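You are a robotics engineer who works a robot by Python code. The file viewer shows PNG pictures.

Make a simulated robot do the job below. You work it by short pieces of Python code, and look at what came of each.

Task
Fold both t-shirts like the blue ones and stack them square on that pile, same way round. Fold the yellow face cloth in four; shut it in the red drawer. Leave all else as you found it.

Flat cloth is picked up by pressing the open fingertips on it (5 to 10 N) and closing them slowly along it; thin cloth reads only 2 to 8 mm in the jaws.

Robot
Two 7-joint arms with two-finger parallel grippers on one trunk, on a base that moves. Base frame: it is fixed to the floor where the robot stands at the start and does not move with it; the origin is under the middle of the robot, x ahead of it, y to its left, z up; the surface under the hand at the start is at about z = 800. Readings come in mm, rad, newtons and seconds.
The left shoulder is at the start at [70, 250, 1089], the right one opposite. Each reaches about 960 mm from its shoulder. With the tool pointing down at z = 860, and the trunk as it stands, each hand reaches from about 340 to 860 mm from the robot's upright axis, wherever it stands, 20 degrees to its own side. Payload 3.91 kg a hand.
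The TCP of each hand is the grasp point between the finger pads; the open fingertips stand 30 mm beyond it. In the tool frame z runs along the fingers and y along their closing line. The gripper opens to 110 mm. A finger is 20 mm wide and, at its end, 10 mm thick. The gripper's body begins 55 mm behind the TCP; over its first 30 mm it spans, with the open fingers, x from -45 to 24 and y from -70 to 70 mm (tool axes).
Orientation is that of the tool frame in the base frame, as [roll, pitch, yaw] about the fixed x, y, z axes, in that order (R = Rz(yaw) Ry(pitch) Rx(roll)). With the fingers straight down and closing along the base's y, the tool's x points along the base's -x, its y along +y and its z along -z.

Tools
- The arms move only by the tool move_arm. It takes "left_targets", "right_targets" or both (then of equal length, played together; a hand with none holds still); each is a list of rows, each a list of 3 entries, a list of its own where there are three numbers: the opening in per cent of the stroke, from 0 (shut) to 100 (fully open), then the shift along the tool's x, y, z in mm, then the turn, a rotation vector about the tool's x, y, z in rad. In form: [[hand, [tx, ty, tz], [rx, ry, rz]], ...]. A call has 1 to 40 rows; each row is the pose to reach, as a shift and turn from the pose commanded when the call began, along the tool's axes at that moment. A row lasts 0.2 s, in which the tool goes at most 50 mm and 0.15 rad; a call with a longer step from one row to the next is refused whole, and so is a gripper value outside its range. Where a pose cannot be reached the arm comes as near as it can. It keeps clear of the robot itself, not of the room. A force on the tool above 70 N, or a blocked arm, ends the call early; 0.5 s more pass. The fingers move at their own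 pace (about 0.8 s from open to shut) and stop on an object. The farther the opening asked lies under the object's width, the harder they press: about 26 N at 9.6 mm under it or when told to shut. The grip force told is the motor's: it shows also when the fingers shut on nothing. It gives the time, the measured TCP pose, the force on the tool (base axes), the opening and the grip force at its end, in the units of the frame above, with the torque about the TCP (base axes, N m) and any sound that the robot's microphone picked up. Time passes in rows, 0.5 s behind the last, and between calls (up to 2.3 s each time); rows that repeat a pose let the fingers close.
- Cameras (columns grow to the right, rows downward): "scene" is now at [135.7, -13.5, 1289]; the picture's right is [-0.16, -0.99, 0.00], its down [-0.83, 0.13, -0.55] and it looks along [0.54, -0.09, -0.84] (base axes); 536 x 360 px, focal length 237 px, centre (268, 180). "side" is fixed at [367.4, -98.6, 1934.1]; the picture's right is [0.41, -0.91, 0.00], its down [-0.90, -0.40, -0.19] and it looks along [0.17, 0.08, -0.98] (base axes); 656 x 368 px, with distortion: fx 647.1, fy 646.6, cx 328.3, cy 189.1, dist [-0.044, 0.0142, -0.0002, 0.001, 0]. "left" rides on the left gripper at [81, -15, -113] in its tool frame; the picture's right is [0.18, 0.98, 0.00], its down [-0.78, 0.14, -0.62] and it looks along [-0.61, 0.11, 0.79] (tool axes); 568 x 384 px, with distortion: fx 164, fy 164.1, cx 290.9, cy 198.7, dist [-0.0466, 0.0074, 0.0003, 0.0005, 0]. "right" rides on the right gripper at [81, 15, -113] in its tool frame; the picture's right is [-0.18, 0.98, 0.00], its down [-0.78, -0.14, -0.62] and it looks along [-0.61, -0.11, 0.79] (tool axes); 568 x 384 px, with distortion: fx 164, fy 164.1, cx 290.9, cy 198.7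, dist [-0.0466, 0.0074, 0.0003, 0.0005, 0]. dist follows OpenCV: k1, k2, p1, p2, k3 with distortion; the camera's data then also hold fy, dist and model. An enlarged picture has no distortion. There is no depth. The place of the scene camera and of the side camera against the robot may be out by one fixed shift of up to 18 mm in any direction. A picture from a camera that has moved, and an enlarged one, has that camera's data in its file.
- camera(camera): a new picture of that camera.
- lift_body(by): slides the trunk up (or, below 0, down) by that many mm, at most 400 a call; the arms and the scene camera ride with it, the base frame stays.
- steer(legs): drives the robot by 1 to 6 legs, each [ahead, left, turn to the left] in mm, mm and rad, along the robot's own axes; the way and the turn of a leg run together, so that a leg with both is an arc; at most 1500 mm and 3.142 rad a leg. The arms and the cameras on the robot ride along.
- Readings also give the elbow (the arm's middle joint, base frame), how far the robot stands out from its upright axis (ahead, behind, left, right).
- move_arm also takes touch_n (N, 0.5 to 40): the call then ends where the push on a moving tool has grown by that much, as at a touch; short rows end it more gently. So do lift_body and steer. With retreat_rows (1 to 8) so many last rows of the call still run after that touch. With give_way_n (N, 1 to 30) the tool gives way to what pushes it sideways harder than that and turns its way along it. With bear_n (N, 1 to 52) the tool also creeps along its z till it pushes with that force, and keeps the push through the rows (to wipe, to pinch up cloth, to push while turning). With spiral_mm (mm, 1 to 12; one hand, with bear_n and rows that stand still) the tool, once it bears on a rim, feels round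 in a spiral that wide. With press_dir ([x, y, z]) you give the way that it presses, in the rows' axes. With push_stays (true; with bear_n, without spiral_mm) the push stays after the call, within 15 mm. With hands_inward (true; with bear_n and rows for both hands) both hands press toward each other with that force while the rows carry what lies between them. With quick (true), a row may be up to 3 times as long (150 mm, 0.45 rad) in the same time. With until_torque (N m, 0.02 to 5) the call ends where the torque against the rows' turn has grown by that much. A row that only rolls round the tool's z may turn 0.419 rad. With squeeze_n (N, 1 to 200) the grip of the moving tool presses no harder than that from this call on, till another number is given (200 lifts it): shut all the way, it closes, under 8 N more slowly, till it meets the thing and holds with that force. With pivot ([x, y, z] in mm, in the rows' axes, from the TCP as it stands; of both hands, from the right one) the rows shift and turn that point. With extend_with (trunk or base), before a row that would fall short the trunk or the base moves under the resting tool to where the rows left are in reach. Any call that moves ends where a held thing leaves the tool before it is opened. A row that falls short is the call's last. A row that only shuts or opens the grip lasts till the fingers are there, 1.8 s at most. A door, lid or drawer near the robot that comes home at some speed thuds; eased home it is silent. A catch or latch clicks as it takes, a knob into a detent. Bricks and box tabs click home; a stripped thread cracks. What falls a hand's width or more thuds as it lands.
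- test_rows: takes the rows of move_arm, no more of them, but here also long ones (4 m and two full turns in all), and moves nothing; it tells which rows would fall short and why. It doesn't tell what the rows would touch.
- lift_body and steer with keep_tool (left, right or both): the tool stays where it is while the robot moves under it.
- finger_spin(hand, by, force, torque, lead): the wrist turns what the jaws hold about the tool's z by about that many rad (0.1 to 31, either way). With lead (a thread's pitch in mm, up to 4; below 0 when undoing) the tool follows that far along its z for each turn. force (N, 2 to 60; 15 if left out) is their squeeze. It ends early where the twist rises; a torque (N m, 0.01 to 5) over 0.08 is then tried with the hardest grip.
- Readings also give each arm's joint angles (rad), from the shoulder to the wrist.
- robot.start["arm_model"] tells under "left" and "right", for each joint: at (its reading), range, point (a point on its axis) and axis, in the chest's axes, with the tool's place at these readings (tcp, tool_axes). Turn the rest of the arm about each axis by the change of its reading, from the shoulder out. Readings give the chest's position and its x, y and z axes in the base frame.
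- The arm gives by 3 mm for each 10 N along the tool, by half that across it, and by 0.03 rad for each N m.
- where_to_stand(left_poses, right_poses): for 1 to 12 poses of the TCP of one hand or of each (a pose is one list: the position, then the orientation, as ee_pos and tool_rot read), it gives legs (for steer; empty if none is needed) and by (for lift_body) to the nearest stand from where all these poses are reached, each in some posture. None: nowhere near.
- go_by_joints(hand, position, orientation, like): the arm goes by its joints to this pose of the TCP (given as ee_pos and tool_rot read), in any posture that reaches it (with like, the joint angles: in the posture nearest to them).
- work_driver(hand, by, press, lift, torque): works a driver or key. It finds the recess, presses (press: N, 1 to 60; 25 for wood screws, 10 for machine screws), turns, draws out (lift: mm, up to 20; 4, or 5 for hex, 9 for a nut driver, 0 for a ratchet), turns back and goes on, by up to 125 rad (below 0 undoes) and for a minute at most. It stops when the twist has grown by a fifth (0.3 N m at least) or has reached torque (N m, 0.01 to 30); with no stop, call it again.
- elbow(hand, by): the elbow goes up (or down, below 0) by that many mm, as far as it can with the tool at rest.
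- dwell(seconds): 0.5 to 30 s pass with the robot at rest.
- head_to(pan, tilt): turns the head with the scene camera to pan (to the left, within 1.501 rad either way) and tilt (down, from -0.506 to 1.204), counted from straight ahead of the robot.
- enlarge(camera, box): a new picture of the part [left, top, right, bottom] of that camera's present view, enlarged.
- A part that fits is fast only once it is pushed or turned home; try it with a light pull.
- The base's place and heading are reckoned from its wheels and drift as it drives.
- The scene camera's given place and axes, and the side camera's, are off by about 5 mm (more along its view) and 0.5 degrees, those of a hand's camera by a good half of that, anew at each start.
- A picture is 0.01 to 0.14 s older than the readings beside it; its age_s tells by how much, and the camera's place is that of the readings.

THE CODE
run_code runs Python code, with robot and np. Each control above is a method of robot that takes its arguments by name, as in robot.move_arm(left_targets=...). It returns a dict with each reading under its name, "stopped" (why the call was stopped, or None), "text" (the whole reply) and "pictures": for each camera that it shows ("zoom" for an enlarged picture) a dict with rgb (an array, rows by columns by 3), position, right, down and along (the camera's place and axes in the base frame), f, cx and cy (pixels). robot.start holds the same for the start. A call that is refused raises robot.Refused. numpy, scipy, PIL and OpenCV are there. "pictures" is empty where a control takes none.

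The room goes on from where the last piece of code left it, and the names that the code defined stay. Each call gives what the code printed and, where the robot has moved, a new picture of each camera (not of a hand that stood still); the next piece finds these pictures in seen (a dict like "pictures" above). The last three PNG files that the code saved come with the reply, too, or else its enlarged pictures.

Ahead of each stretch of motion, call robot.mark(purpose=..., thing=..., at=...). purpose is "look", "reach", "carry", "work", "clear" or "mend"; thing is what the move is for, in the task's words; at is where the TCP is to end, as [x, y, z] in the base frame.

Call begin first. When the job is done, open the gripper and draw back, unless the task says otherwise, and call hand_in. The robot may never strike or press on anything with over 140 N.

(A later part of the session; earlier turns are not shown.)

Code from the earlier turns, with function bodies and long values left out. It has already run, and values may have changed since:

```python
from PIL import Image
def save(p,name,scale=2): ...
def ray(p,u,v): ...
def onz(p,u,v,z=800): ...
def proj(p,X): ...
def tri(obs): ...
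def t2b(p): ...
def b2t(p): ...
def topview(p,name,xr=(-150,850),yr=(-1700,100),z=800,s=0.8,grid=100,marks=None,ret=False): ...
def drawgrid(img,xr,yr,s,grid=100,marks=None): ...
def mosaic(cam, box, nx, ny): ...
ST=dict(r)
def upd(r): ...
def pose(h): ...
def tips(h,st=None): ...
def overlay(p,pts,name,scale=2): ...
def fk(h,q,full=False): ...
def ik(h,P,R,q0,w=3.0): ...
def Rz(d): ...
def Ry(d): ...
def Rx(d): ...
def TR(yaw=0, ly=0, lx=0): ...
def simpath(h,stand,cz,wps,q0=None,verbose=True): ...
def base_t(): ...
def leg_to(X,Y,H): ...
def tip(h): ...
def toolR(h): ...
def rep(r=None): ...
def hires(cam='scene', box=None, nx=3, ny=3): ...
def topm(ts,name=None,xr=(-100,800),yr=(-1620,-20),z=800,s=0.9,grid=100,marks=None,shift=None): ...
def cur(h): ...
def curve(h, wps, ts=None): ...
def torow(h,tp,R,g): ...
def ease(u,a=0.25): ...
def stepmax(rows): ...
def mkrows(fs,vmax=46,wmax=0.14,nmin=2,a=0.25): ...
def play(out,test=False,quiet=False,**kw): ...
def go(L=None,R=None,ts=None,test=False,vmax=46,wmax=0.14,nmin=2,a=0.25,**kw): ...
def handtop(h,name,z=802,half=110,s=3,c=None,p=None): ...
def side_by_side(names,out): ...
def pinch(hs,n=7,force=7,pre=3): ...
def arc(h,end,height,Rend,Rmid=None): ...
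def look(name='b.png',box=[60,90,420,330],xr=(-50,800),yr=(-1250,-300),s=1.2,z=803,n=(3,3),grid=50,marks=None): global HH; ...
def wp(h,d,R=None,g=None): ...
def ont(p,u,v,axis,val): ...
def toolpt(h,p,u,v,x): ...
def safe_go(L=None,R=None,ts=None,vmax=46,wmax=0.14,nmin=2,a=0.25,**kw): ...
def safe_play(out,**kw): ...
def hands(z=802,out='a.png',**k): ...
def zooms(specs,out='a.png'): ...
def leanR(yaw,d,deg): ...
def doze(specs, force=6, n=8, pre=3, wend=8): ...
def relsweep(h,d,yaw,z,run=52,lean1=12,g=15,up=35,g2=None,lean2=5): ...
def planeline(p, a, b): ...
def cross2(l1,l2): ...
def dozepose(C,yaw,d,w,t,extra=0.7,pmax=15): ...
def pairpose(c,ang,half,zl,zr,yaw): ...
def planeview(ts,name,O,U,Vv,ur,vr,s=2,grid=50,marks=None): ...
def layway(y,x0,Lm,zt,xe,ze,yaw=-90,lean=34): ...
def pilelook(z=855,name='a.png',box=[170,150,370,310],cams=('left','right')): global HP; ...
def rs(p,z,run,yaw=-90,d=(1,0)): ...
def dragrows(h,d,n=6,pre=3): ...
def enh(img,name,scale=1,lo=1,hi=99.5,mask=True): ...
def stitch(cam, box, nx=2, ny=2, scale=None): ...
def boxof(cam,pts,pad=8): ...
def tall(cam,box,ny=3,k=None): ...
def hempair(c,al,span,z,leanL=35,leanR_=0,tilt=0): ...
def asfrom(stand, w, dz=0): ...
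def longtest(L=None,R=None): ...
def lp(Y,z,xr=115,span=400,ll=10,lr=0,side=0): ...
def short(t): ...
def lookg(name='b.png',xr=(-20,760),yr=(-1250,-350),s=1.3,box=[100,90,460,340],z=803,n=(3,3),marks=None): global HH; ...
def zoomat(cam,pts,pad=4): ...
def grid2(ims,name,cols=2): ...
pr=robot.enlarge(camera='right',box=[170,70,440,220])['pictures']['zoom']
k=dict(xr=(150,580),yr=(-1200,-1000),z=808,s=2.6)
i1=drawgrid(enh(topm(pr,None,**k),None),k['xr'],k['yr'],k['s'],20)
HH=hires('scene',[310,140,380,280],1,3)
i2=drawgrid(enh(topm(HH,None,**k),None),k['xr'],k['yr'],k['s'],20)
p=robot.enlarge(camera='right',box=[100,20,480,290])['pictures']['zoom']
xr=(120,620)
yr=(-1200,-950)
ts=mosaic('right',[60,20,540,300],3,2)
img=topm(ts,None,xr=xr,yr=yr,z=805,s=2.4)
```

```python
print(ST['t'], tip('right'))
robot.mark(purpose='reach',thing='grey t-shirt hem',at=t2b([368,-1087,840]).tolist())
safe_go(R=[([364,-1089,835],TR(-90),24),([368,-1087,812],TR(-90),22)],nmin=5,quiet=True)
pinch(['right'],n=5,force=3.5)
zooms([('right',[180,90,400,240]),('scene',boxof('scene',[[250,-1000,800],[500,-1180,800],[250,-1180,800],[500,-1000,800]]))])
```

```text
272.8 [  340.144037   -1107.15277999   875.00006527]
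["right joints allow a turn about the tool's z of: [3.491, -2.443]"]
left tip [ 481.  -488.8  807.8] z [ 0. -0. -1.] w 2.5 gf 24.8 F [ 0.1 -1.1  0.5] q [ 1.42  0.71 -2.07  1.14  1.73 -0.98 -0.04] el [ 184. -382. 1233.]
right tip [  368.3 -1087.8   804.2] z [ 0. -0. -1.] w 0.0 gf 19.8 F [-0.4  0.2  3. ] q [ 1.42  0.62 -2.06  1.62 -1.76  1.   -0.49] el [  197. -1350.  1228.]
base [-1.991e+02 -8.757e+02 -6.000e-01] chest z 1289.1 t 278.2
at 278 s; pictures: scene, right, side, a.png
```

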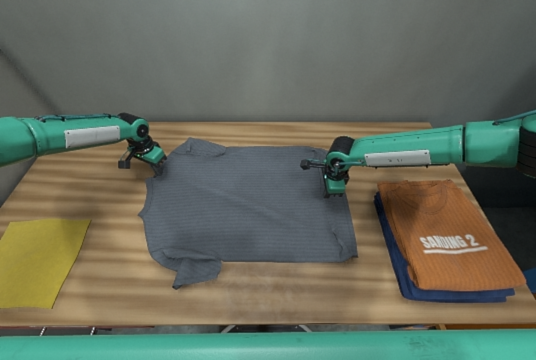

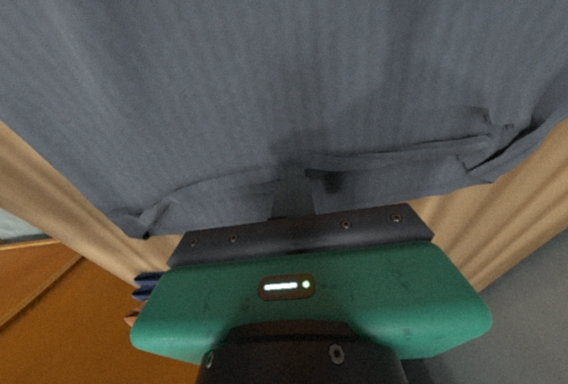

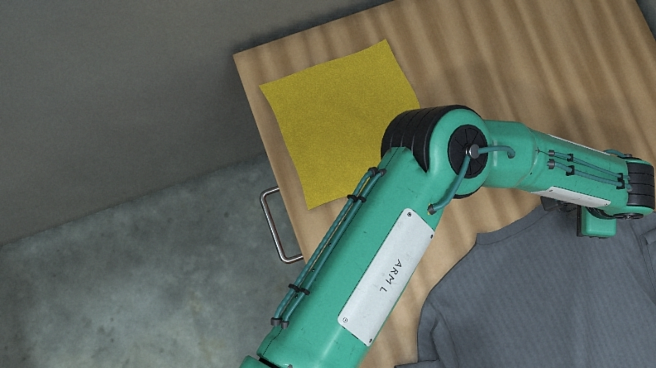

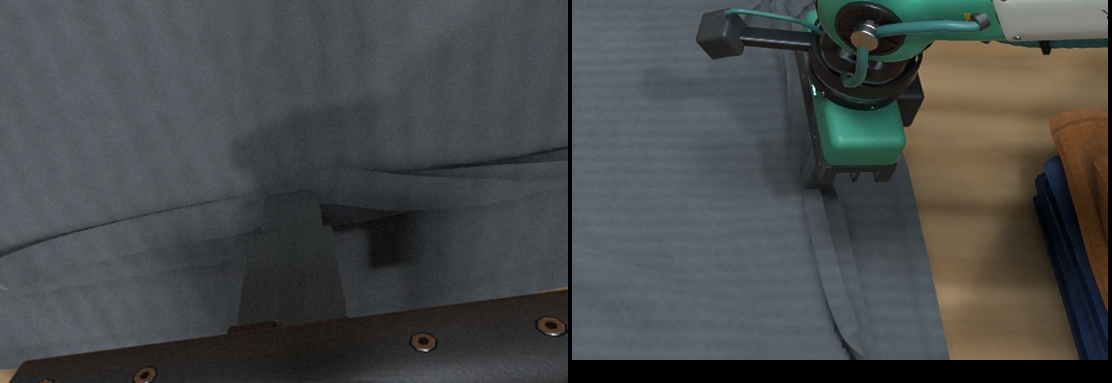

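```python
robot.mark(purpose='work',thing='grey t-shirt hem',at=t2b([370,-1140,834]).tolist())
safe_play({'right':dragrows('right',[2,-50,0],n=7,pre=2)},bear_n=2.5)
zooms([('right',[100,40,480,290]),('scene',boxof('scene',[[130,-950,800],[600,-1200,800],[130,-1200,800],[600,-950,800]]))])
```

```text
["right joints allow a turn about the tool's z of: [3.665, -2.269]"]
left tip [ 481.1 -489.5  807.6] z [ 0. -0. -1.] w 2.5 gf 25.3 F [ 0.1 -0.8  0.9] q [ 1.42  0.71 -2.07  1.14  1.73 -0.98 -0.04] el [ 185. -383. 1233.]
right tip [  369.8 -1138.1   801.8] z [ 0. -0. -1.] w 0.0 gf 19.6 F [-0.1  0.4  0.3] q [ 1.42  0.72 -2.06  1.61 -1.75  0.98 -0.59] el [  175. -1380.  1231.]
base [-1.991e+02 -8.757e+02 -6.000e-01] chest z 1289.1 t 280.4
at 280 s; pictures: scene, right, side, a.png
```

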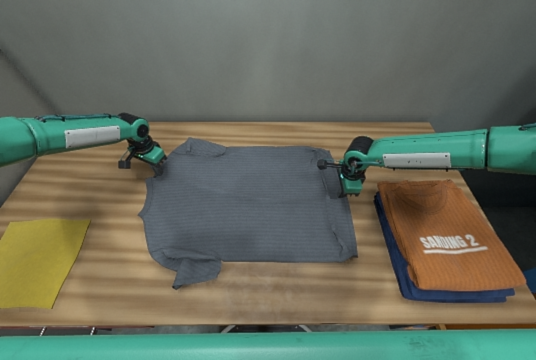

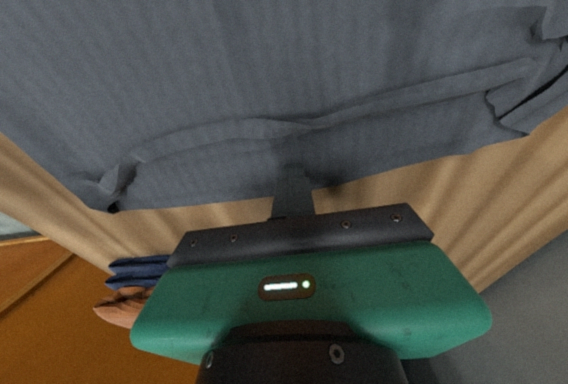

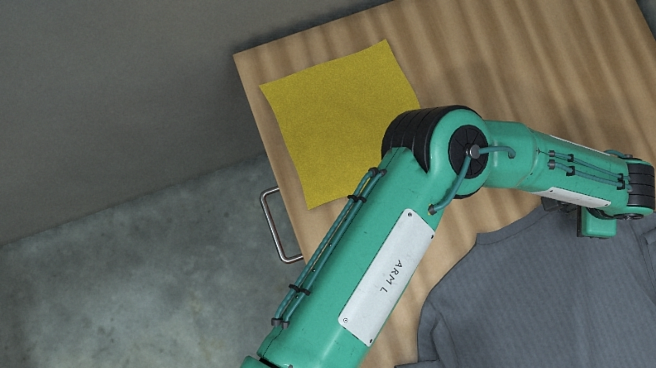

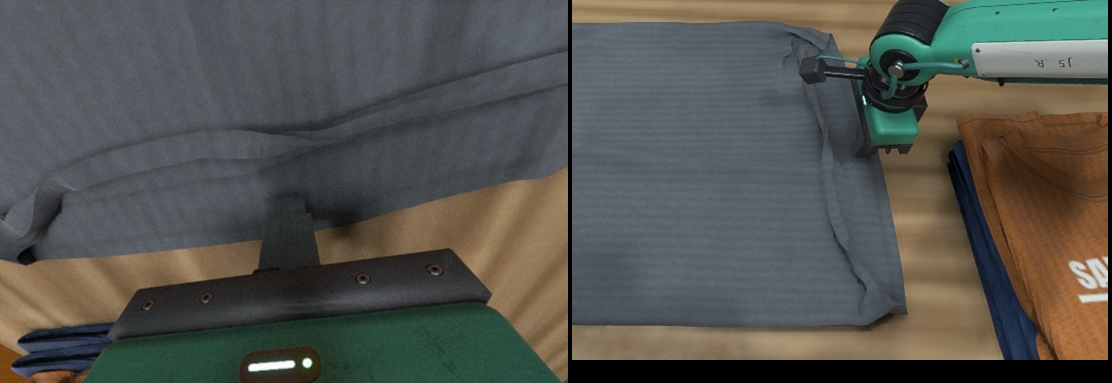

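```python
L=[(tip('left')+[0,0,3],TR(-26),16),(tip('left')+[-6,-4,40],TR(-28),22),([300,-570,885],TR(-58),33),([118,-648,858],TR(-90),33)]
R=[(tip('right')+[0,0,6],TR(-90),0),(tip('right')+[-6,0,40],TR(-90),10),([270,-1122,866],TR(-90),33),([172,-1110,852],TR(-90),33)]
ts=[0.14,0.28,0.62,1]
go(L=L,R=R,ts=ts,test=True,nmin=12)
robot.mark(purpose='reach',thing='grey t-shirt near sleeve and hem',at=t2b([118,-648,888]).tolist())
safe_go(L=L,R=R,ts=ts,nmin=12,a=0.2)
hands(z=804,half=130,s=2.6)
lookg('b.png')
```

```text
every row is in reach
["left joints allow a turn about the tool's z of: [3.142, -3.142]", "right joints allow a turn about the tool's z of: [3.316, -2.967]"]
left tip [ 118.4 -648.3  856.9] z [ 0.  0. -1.] w 37.0 gf 0.1 F [ 0.1 -0.4  0.5] q [ 1.4   0.96 -2.19  2.39  0.9  -1.16  0.05] el [ 115. -312. 1236.]
right tip [  172.3 -1111.7   852.4] z [-0.01 -0.   -1.  ] w 34.9 gf 0.0 F [0.1 0.2 0. ] q [ 1.44  0.91 -2.14  2.25 -2.09  1.12 -0.11] el [  121. -1436.  1245.]
base [-1.991e+02 -8.757e+02 -6.000e-01] chest z 1287.4 t 284.9
at 285 s; pictures: scene, right, left, side, a.png, b.png
```

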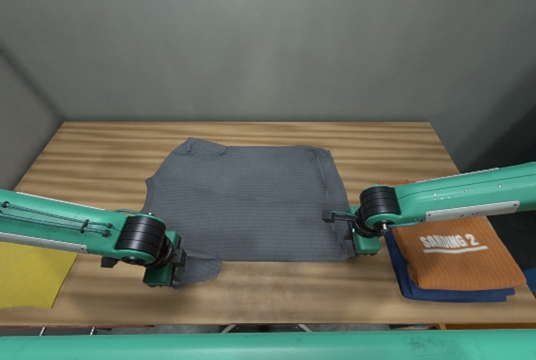

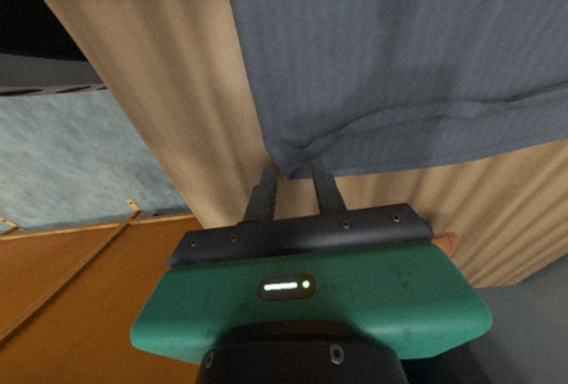

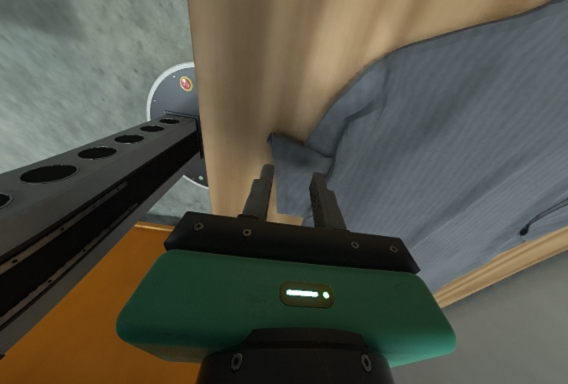

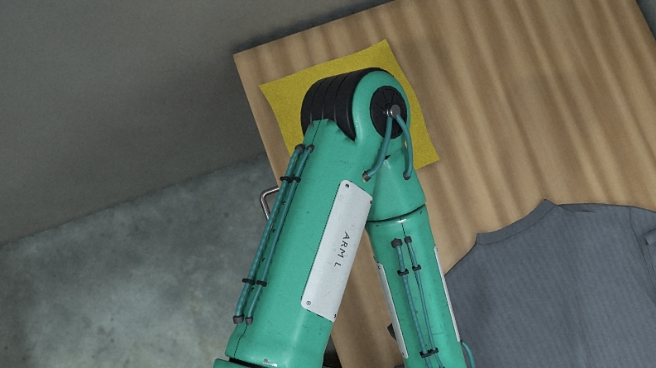

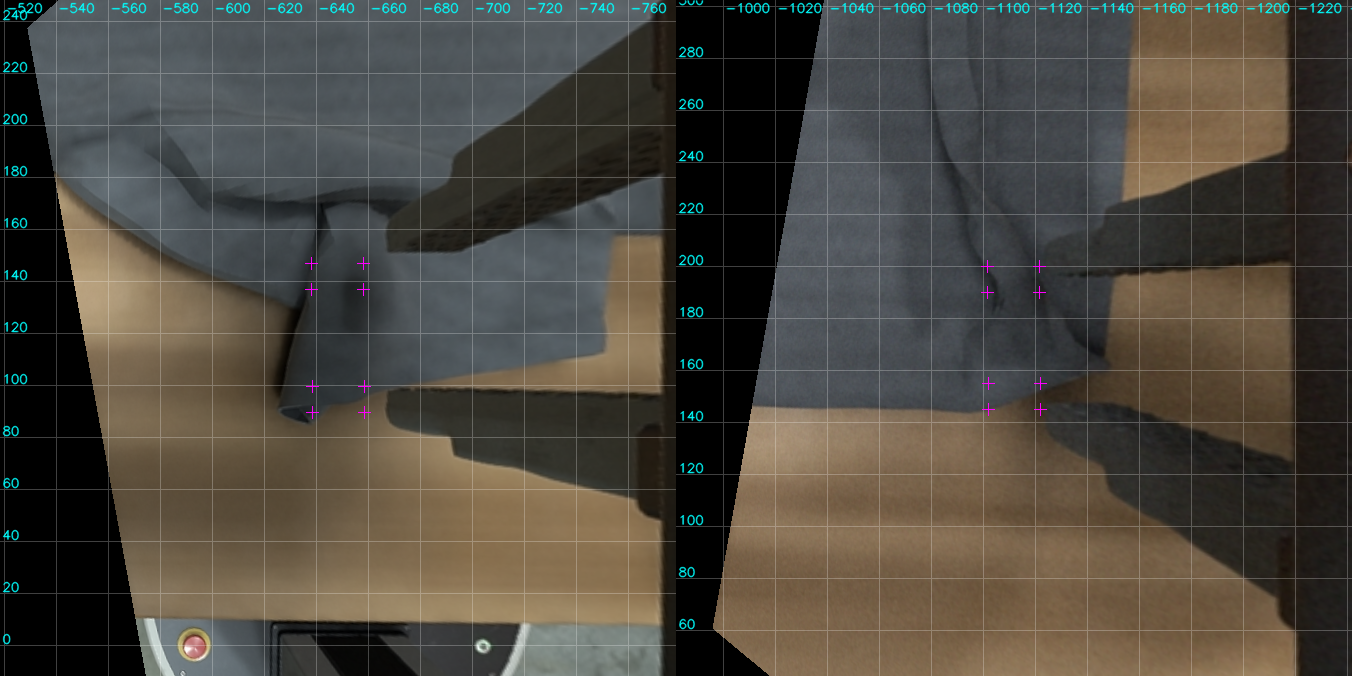

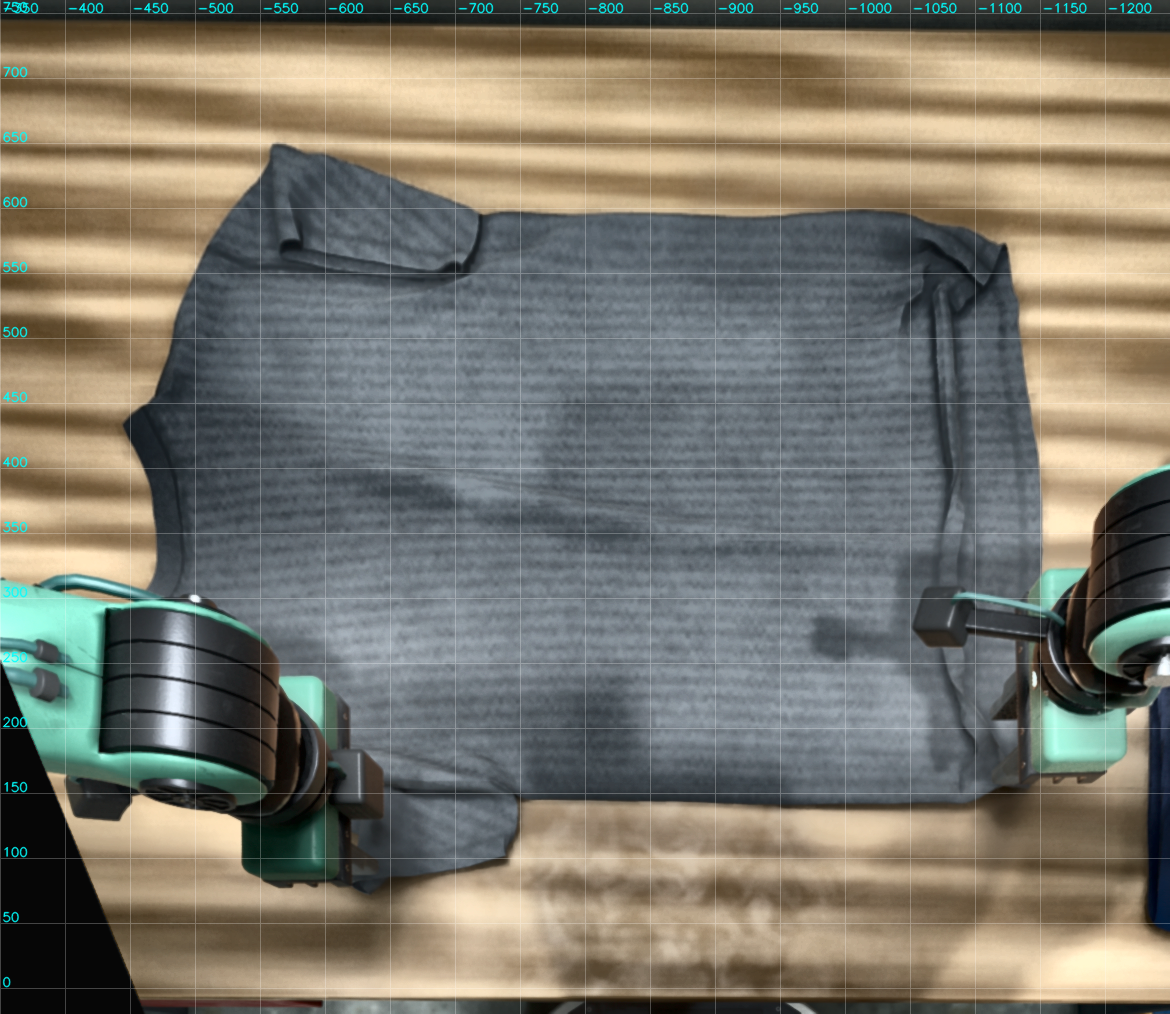

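```python
print(ST['t'],tip('left').round(),tip('right').round())
sp={'left':(-90,(-1,0),40,2.4),'right':(-90,(-1,0),38,3.6)}
CL=[122,-650,808]; CR=[172,-1118,809]
robot.mark(purpose='reach',thing='grey t-shirt near sleeve and hem',at=t2b([118,-650,833]).tolist())
wl=dozepose(CL,*sp['left']); wr=dozepose(CR,*sp['right'])
safe_go(L=[(wl[0]+[1,0,14],wl[1],wl[2]),wl],R=[(wr[0]+[1,0,14],wr[1],wr[2]),wr],ts=[0.65,1],nmin=5,quiet=True)
doze(sp,force=6,n=7,wend=7)
zooms([('left',[180,90,400,240]),('right',[180,90,400,240])])
```

```text
284.9 [ 118. -648.  857.] [  172. -1112.   852.]
["left joints allow a turn about the tool's z of: [3.491, -4.538]", "right joints allow a turn about the tool's z of: [4.014, -3.316]"]
left tip [ 118.6 -650.4  803.5] z [ 0.16 -0.   -0.99] w 3.1 gf 21.5 F [-1.1  0.1  7. ] q [ 1.18  0.94 -2.17  2.34  0.54 -1.18  0.17] el [ 104. -318. 1183.]
right tip [  168.3 -1117.6   802.7] z [ 0.22 -0.   -0.98] w 2.5 gf 13.7 F [-2.  -0.6  5.7] q [ 1.27  0.92 -2.19  2.26 -2.58  1.11  0.12] el [  108. -1438.  1202.]
base [-1.991e+02 -8.757e+02 -6.000e-01] chest z 1288.4 t 293.9
at 294 s; pictures: scene, right, left, side, a.png
```

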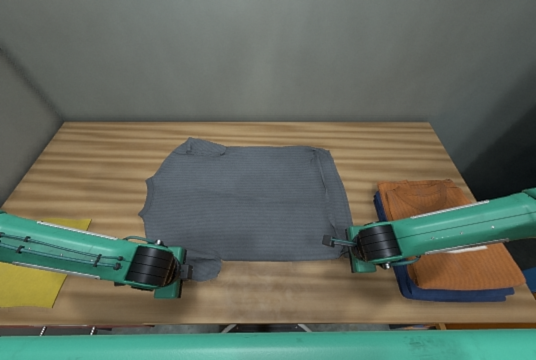

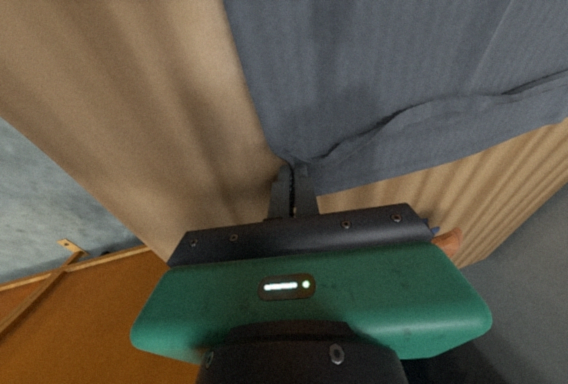

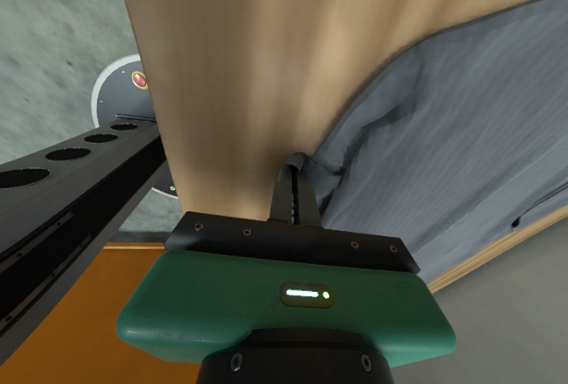

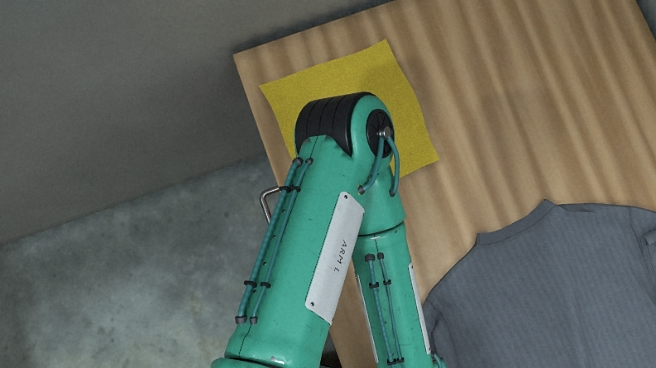

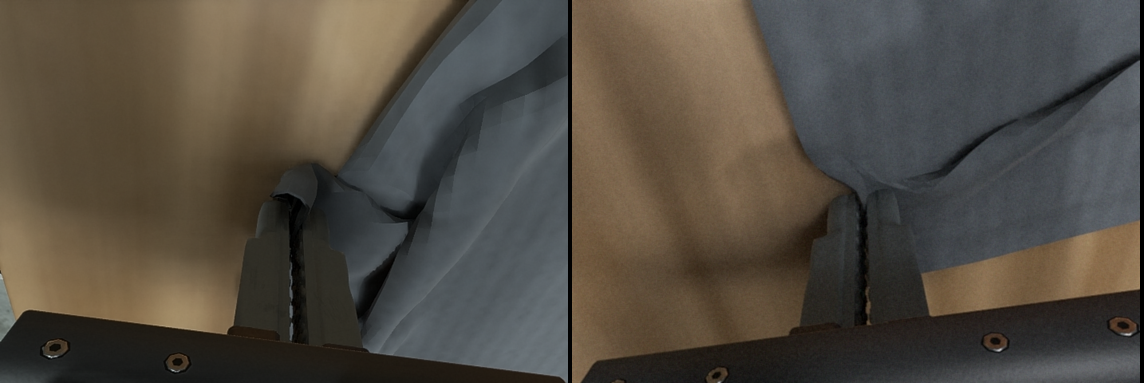

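```python
fs={'left':arc('left',[392,-652,823],122,TR(-90,35)),'right':arc('right',[282,-1120,820],42,TR(-90,35))}
out=mkrows(fs,vmax=36,nmin=16,a=0.2)
robot.mark(purpose='work',thing='grey t-shirt near side fold',at=t2b([409,-652,848]).tolist())
safe_play(out)
lookg('b.png')
```

```text
["left joints allow a turn about the tool's z of: [1.92, -4.189]", "right joints allow a turn about the tool's z of: [4.014, -2.094]"]
left tip [ 392.8 -652.2  820.1] z [-0.57 -0.   -0.82] w 3.1 gf 22.1 F [ 0.1 -0.3  0.8] q [ 1.3   0.41 -1.91  0.96  1.94 -1.58 -1.06] el [ 233. -488. 1183.]
right tip [  282.9 -1120.4   818.1] z [-0.57  0.01 -0.82] w 2.5 gf 14.0 F [-0.4 -0.1 -0.6] q [ 1.36  0.61 -2.04  1.43 -1.21  1.4  -0.87] el [  196. -1346.  1211.]
base [-1.991e+02 -8.757e+02 -6.000e-01] chest z 1288.5 t 297.4
at 298 s; pictures: scene, right, left, side, b.png
```

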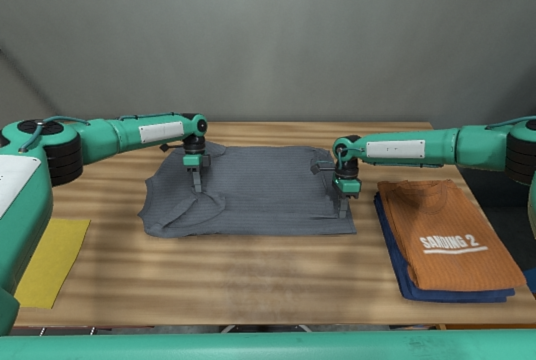

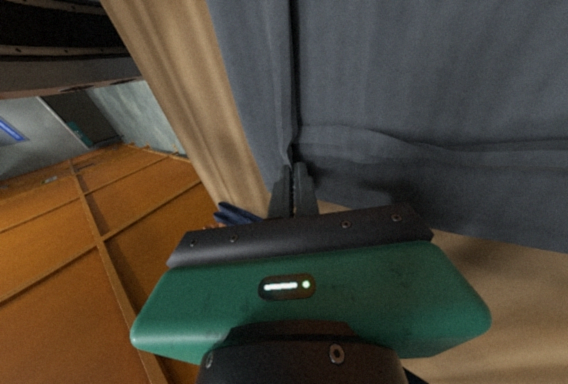

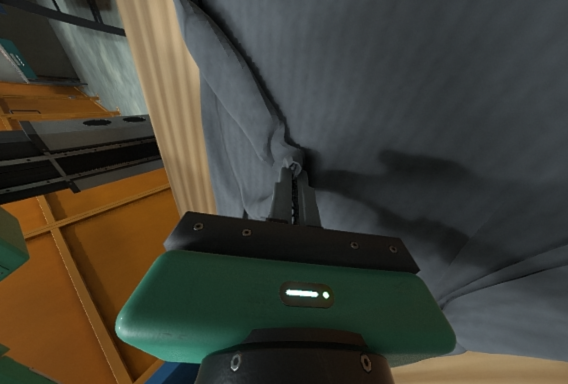

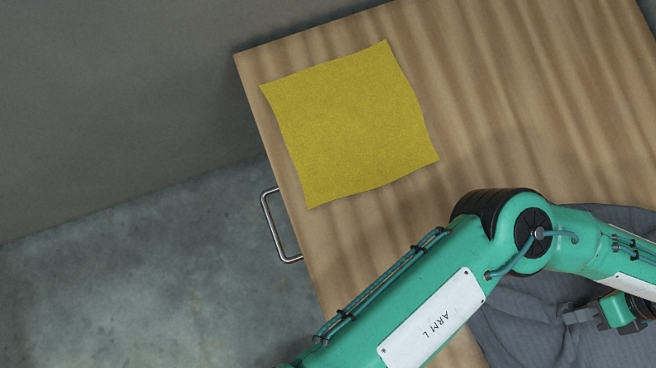

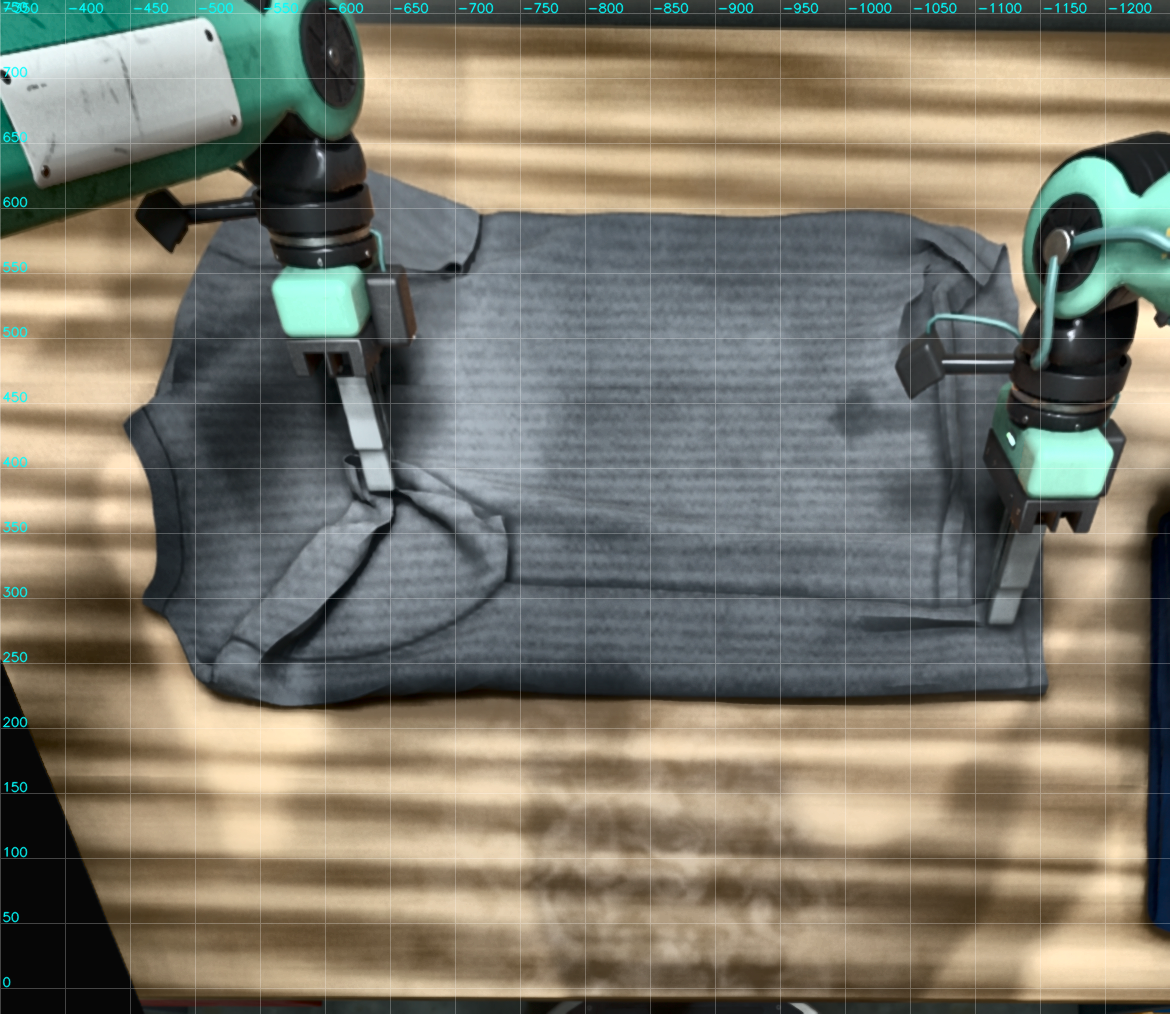

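```python
pl=tip('left'); pr=tip('right')
def rel2(p,pull,z,run,d=(1,0),yaw=-90,up=45,dy=0,g2=20):
    d3=np.array([d[0],d[1],0.]); P=lambda a,zz,k=1: np.array([p[0],p[1]+dy*k,zz])+d3*a
    return [(P(pull,z+5),leanR(yaw,d,31),0),(P(pull+3,z+3),leanR(yaw,d,24),15),(P(pull+13,z+1),leanR(yaw,d,14),15),(P(pull+run,z),leanR(yaw,d,12),15),(P(pull+run+12,z+up),leanR(yaw,d,4),g2)]
L=rel2(pl,16,811,42,dy=4); R=rel2(pr,5,812,34)
robot.mark(purpose='clear',thing='grey t-shirt near side fold',at=t2b([465,-648,886]).tolist())
safe_go(L=L,R=R,ts=[0.2,0.38,0.54,0.76,1],nmin=14,a=0.12)
lookg('b.png')
```

```text
["left joints allow a turn about the tool's z of: [2.094, -3.84]", "right joints allow a turn about the tool's z of: [3.491, -2.443]"]
left tip [ 463.1 -647.8  855.4] z [-0.08  0.   -1.  ] w 22.9 gf 0.2 F [-0.1 -0.5  0.5] q [ 1.45  0.56 -1.94  1.3   1.64 -1.17 -0.83] el [ 220. -433. 1239.]
right tip [  334.8 -1119.8   856.7] z [-0.07 -0.   -1.  ] w 21.4 gf 0.1 F [-0.1  0.1 -0.1] q [ 1.52  0.74 -2.07  1.76 -1.66  1.09 -0.54] el [  172. -1389.  1264.]
base [-1.991e+02 -8.757e+02 -6.000e-01] chest z 1288.9 t 301.1
at 301 s; pictures: scene, right, left, side, b.png
```

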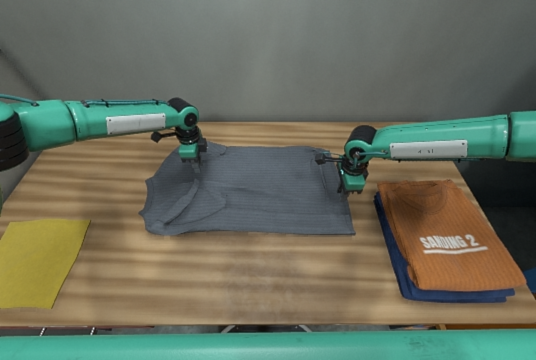

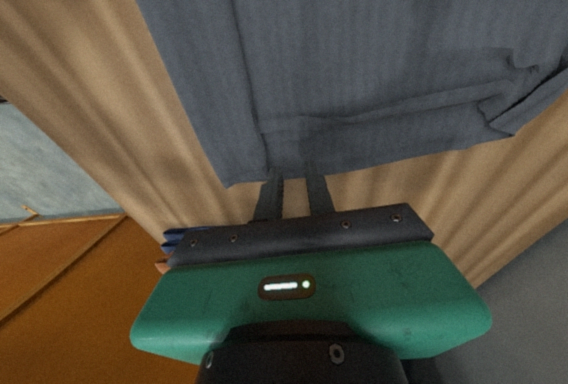

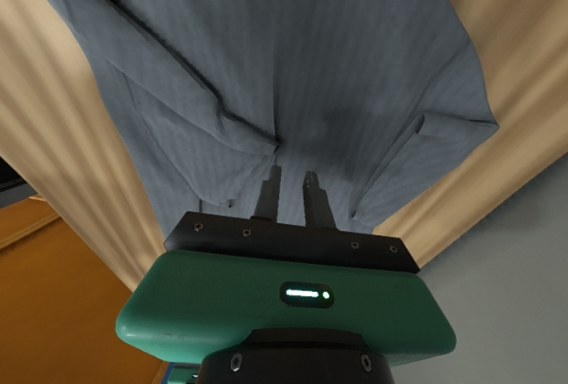

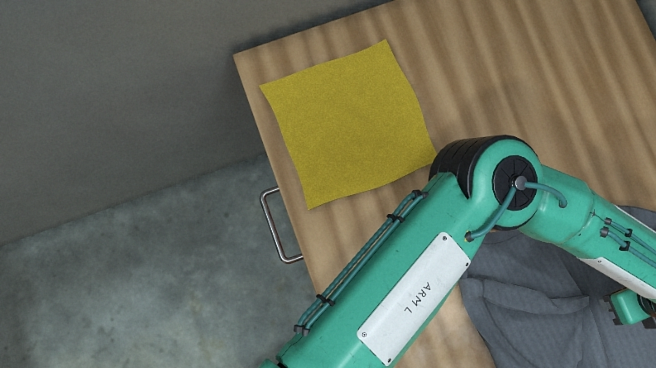

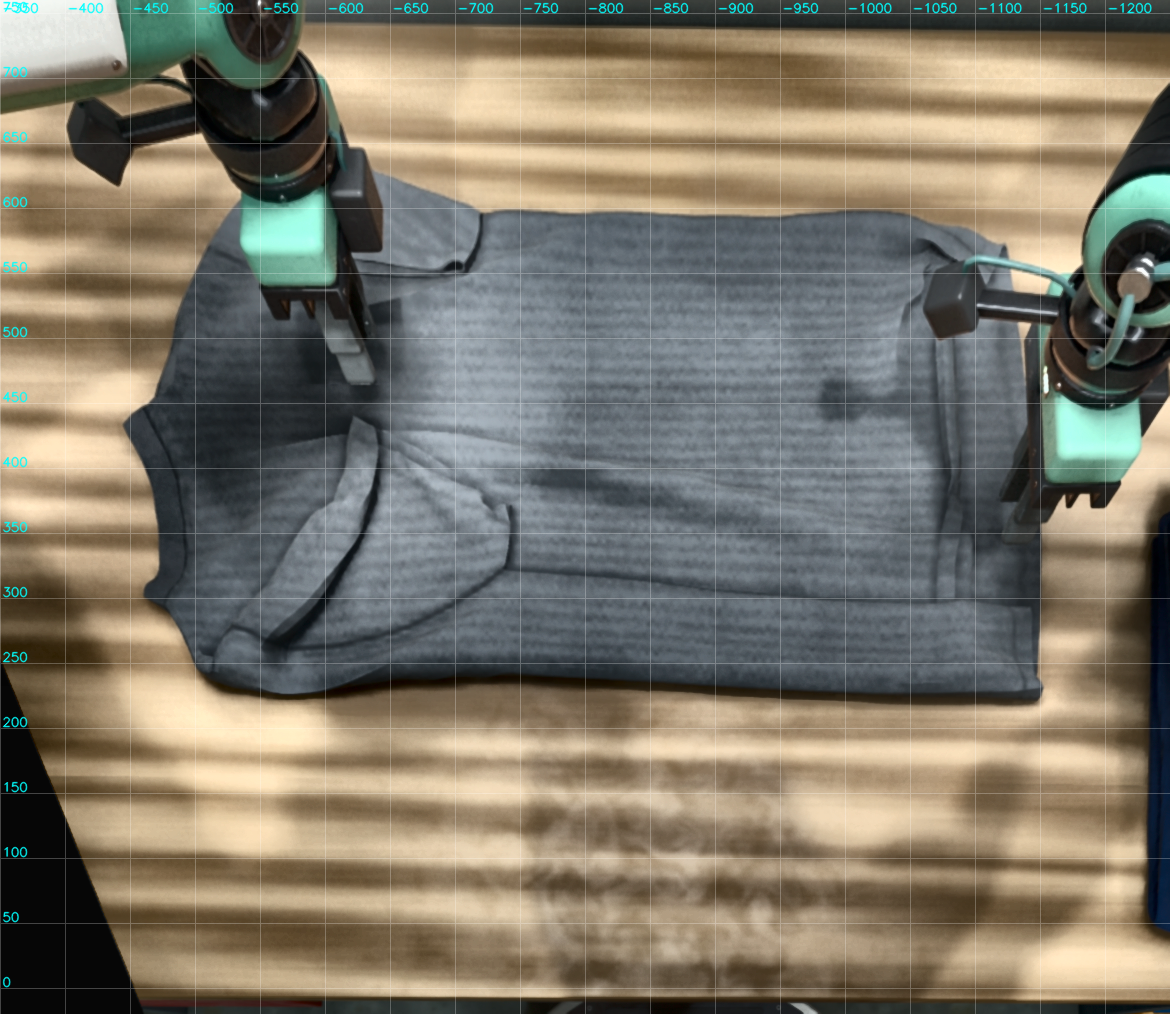

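```python
st=(-104,-945,0)
Lw=[([602,-610,860],TR(-90),33),([602,-610,803],TR(-90),33),([480,-612,900],TR(-90,-15),0),([350,-615,823],TR(-90,-35),0),([290,-615,812],TR(-90,-12),0)]
Rw=[([585,-1100,860],TR(-90),33),([570,-1100,803],TR(-90,12),33),([510,-1100,850],TR(-90,-12),0),([455,-1100,820],TR(-90,-35),0),([410,-1100,812],TR(-90,-12),0)]
print(longtest([asfrom(st,w) for w in Lw],[asfrom(st,w) for w in Rw]))
simpath('left',st,1289,[(w[0],w[1]) for w in Lw]); simpath('right',st,1289,[(w[0],w[1]) for w in Rw])
xr=(400,700);yr=(-780,-470)
ts_=mosaic('left',[260,40,560,280],2,2)
Image.fromarray(drawgrid(enh(topm(ts_,None,xr=xr,yr=yr,z=806,s=3),None),xr,yr,3,20)).save('a.png')
```

```text
every row is in reach
left [ 602 -610  860] err 0.0 [ 1.42  0.63 -1.92  1.09  1.67 -1.14 -1.1 ] elbow [ 293. -476. 1234.]
left [ 602 -610  803] err 0.0 [ 1.33  0.57 -1.92  0.98  1.67 -1.07 -1.15] elbow [ 298. -495. 1201.]
left [ 480 -612  900] err 0.0 [ 1.43  1.02 -1.87  1.83  1.15 -1.03 -0.6 ] elbow [ 186. -364. 1253.]
left [ 350 -615  823] err 0.0 [ 1.01  1.21 -1.88  2.17  0.13 -0.94  0.03] elbow [  95. -328. 1199.]
left [ 290 -615  812] err 0.0 [ 1.11  1.21 -1.91  2.18  0.71 -1.   -0.29] elbow [ 103. -327. 1213.]
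right [  585 -1100   860] err 0.0 [ 1.44  0.38 -1.94  1.17 -1.52  1.14 -0.77] elbow [  336. -1327.  1234.]
right [  570 -1100   803] err 0.0 [ 1.31  0.27 -1.9   0.88 -1.38  1.28 -0.98] elbow [  338. -1282.  1183.]
right [  510 -1100   850] err 0.0 [ 1.36  0.58 -1.88  1.63 -1.99  1.09 -0.36] elbow [  300. -1397.  1214.]
right [  455 -1100   820] err 0.0 [ 1.15  0.68 -1.88  1.91 -2.78  1.16  0.1 ] elbow [  256. -1430.  1152.]
right [  410 -1100   812] err 0.0 [ 1.19  0.67 -1.83  1.87 -2.24  1.17 -0.16] elbow [  263. -1428.  1166.]
at 301 s; pictures: scene, side, a.png
```

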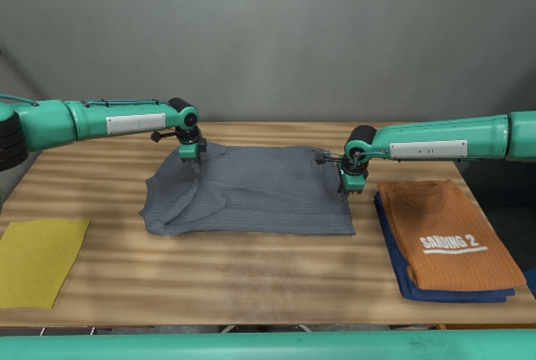

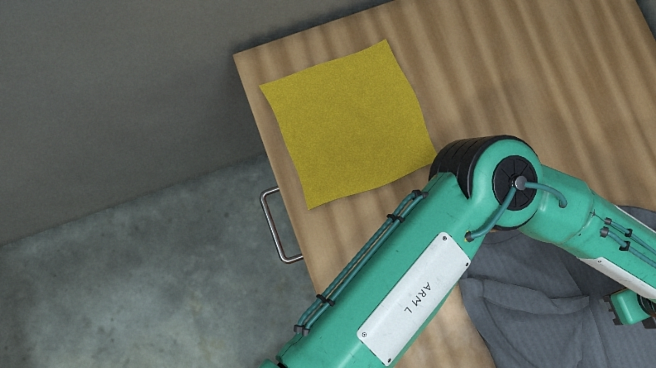

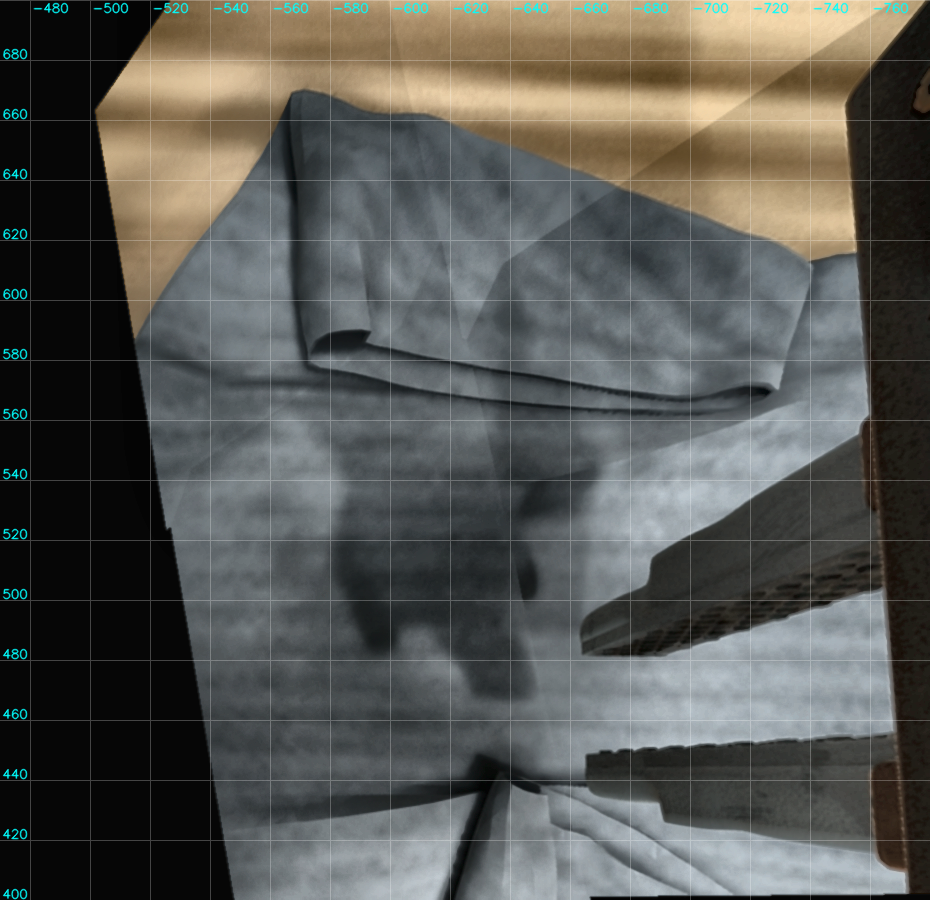

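```python
robot.mark(purpose='reach',thing='grey t-shirt far sleeve and hem',at=t2b([610,-592,885]).tolist())
r=robot.steer(legs=[leg_to(-104,-945,0)]); upd(r); print(r.get('stopped'),base_t())
safe_go(L=[([590,-650,868],TR(-90),30),([610,-594,855],TR(-90),33)],R=[([510,-1140,868],TR(-90),30),([580,-1100,855],TR(-90),38)],ts=[0.55,1],nmin=7)
hands(z=805,half=120,s=2.8)
lookg('b.png',box=[40,60,420,340])
```

```text
None [-1.05787801e+02 -9.45907311e+02  6.08061002e-03]
["left joints allow a turn about the tool's z of: [1.745, -4.189]", "right joints allow a turn about the tool's z of: [3.665, -2.269]"]
left tip [ 609.8 -593.5  854.5] z [-0. -0. -1.] w 36.5 gf 0.1 F [ 0.2 -0.4  1. ] q [ 1.41  0.65 -1.9   1.08  1.66 -1.14 -1.14] el [ 290. -471. 1231.]
right tip [  580.4 -1099.2   854.7] z [-0.  0. -1.] w 40.3 gf 0.0 F [-0.   0.3  0. ] q [ 1.44  0.4  -1.94  1.23 -1.54  1.13 -0.73] el [  337. -1338.  1235.]
base [-105.9 -945.8    0. ] chest z 1289.0 t 304.7
at 305 s; pictures: scene, right, left, side, a.png, b.png
```

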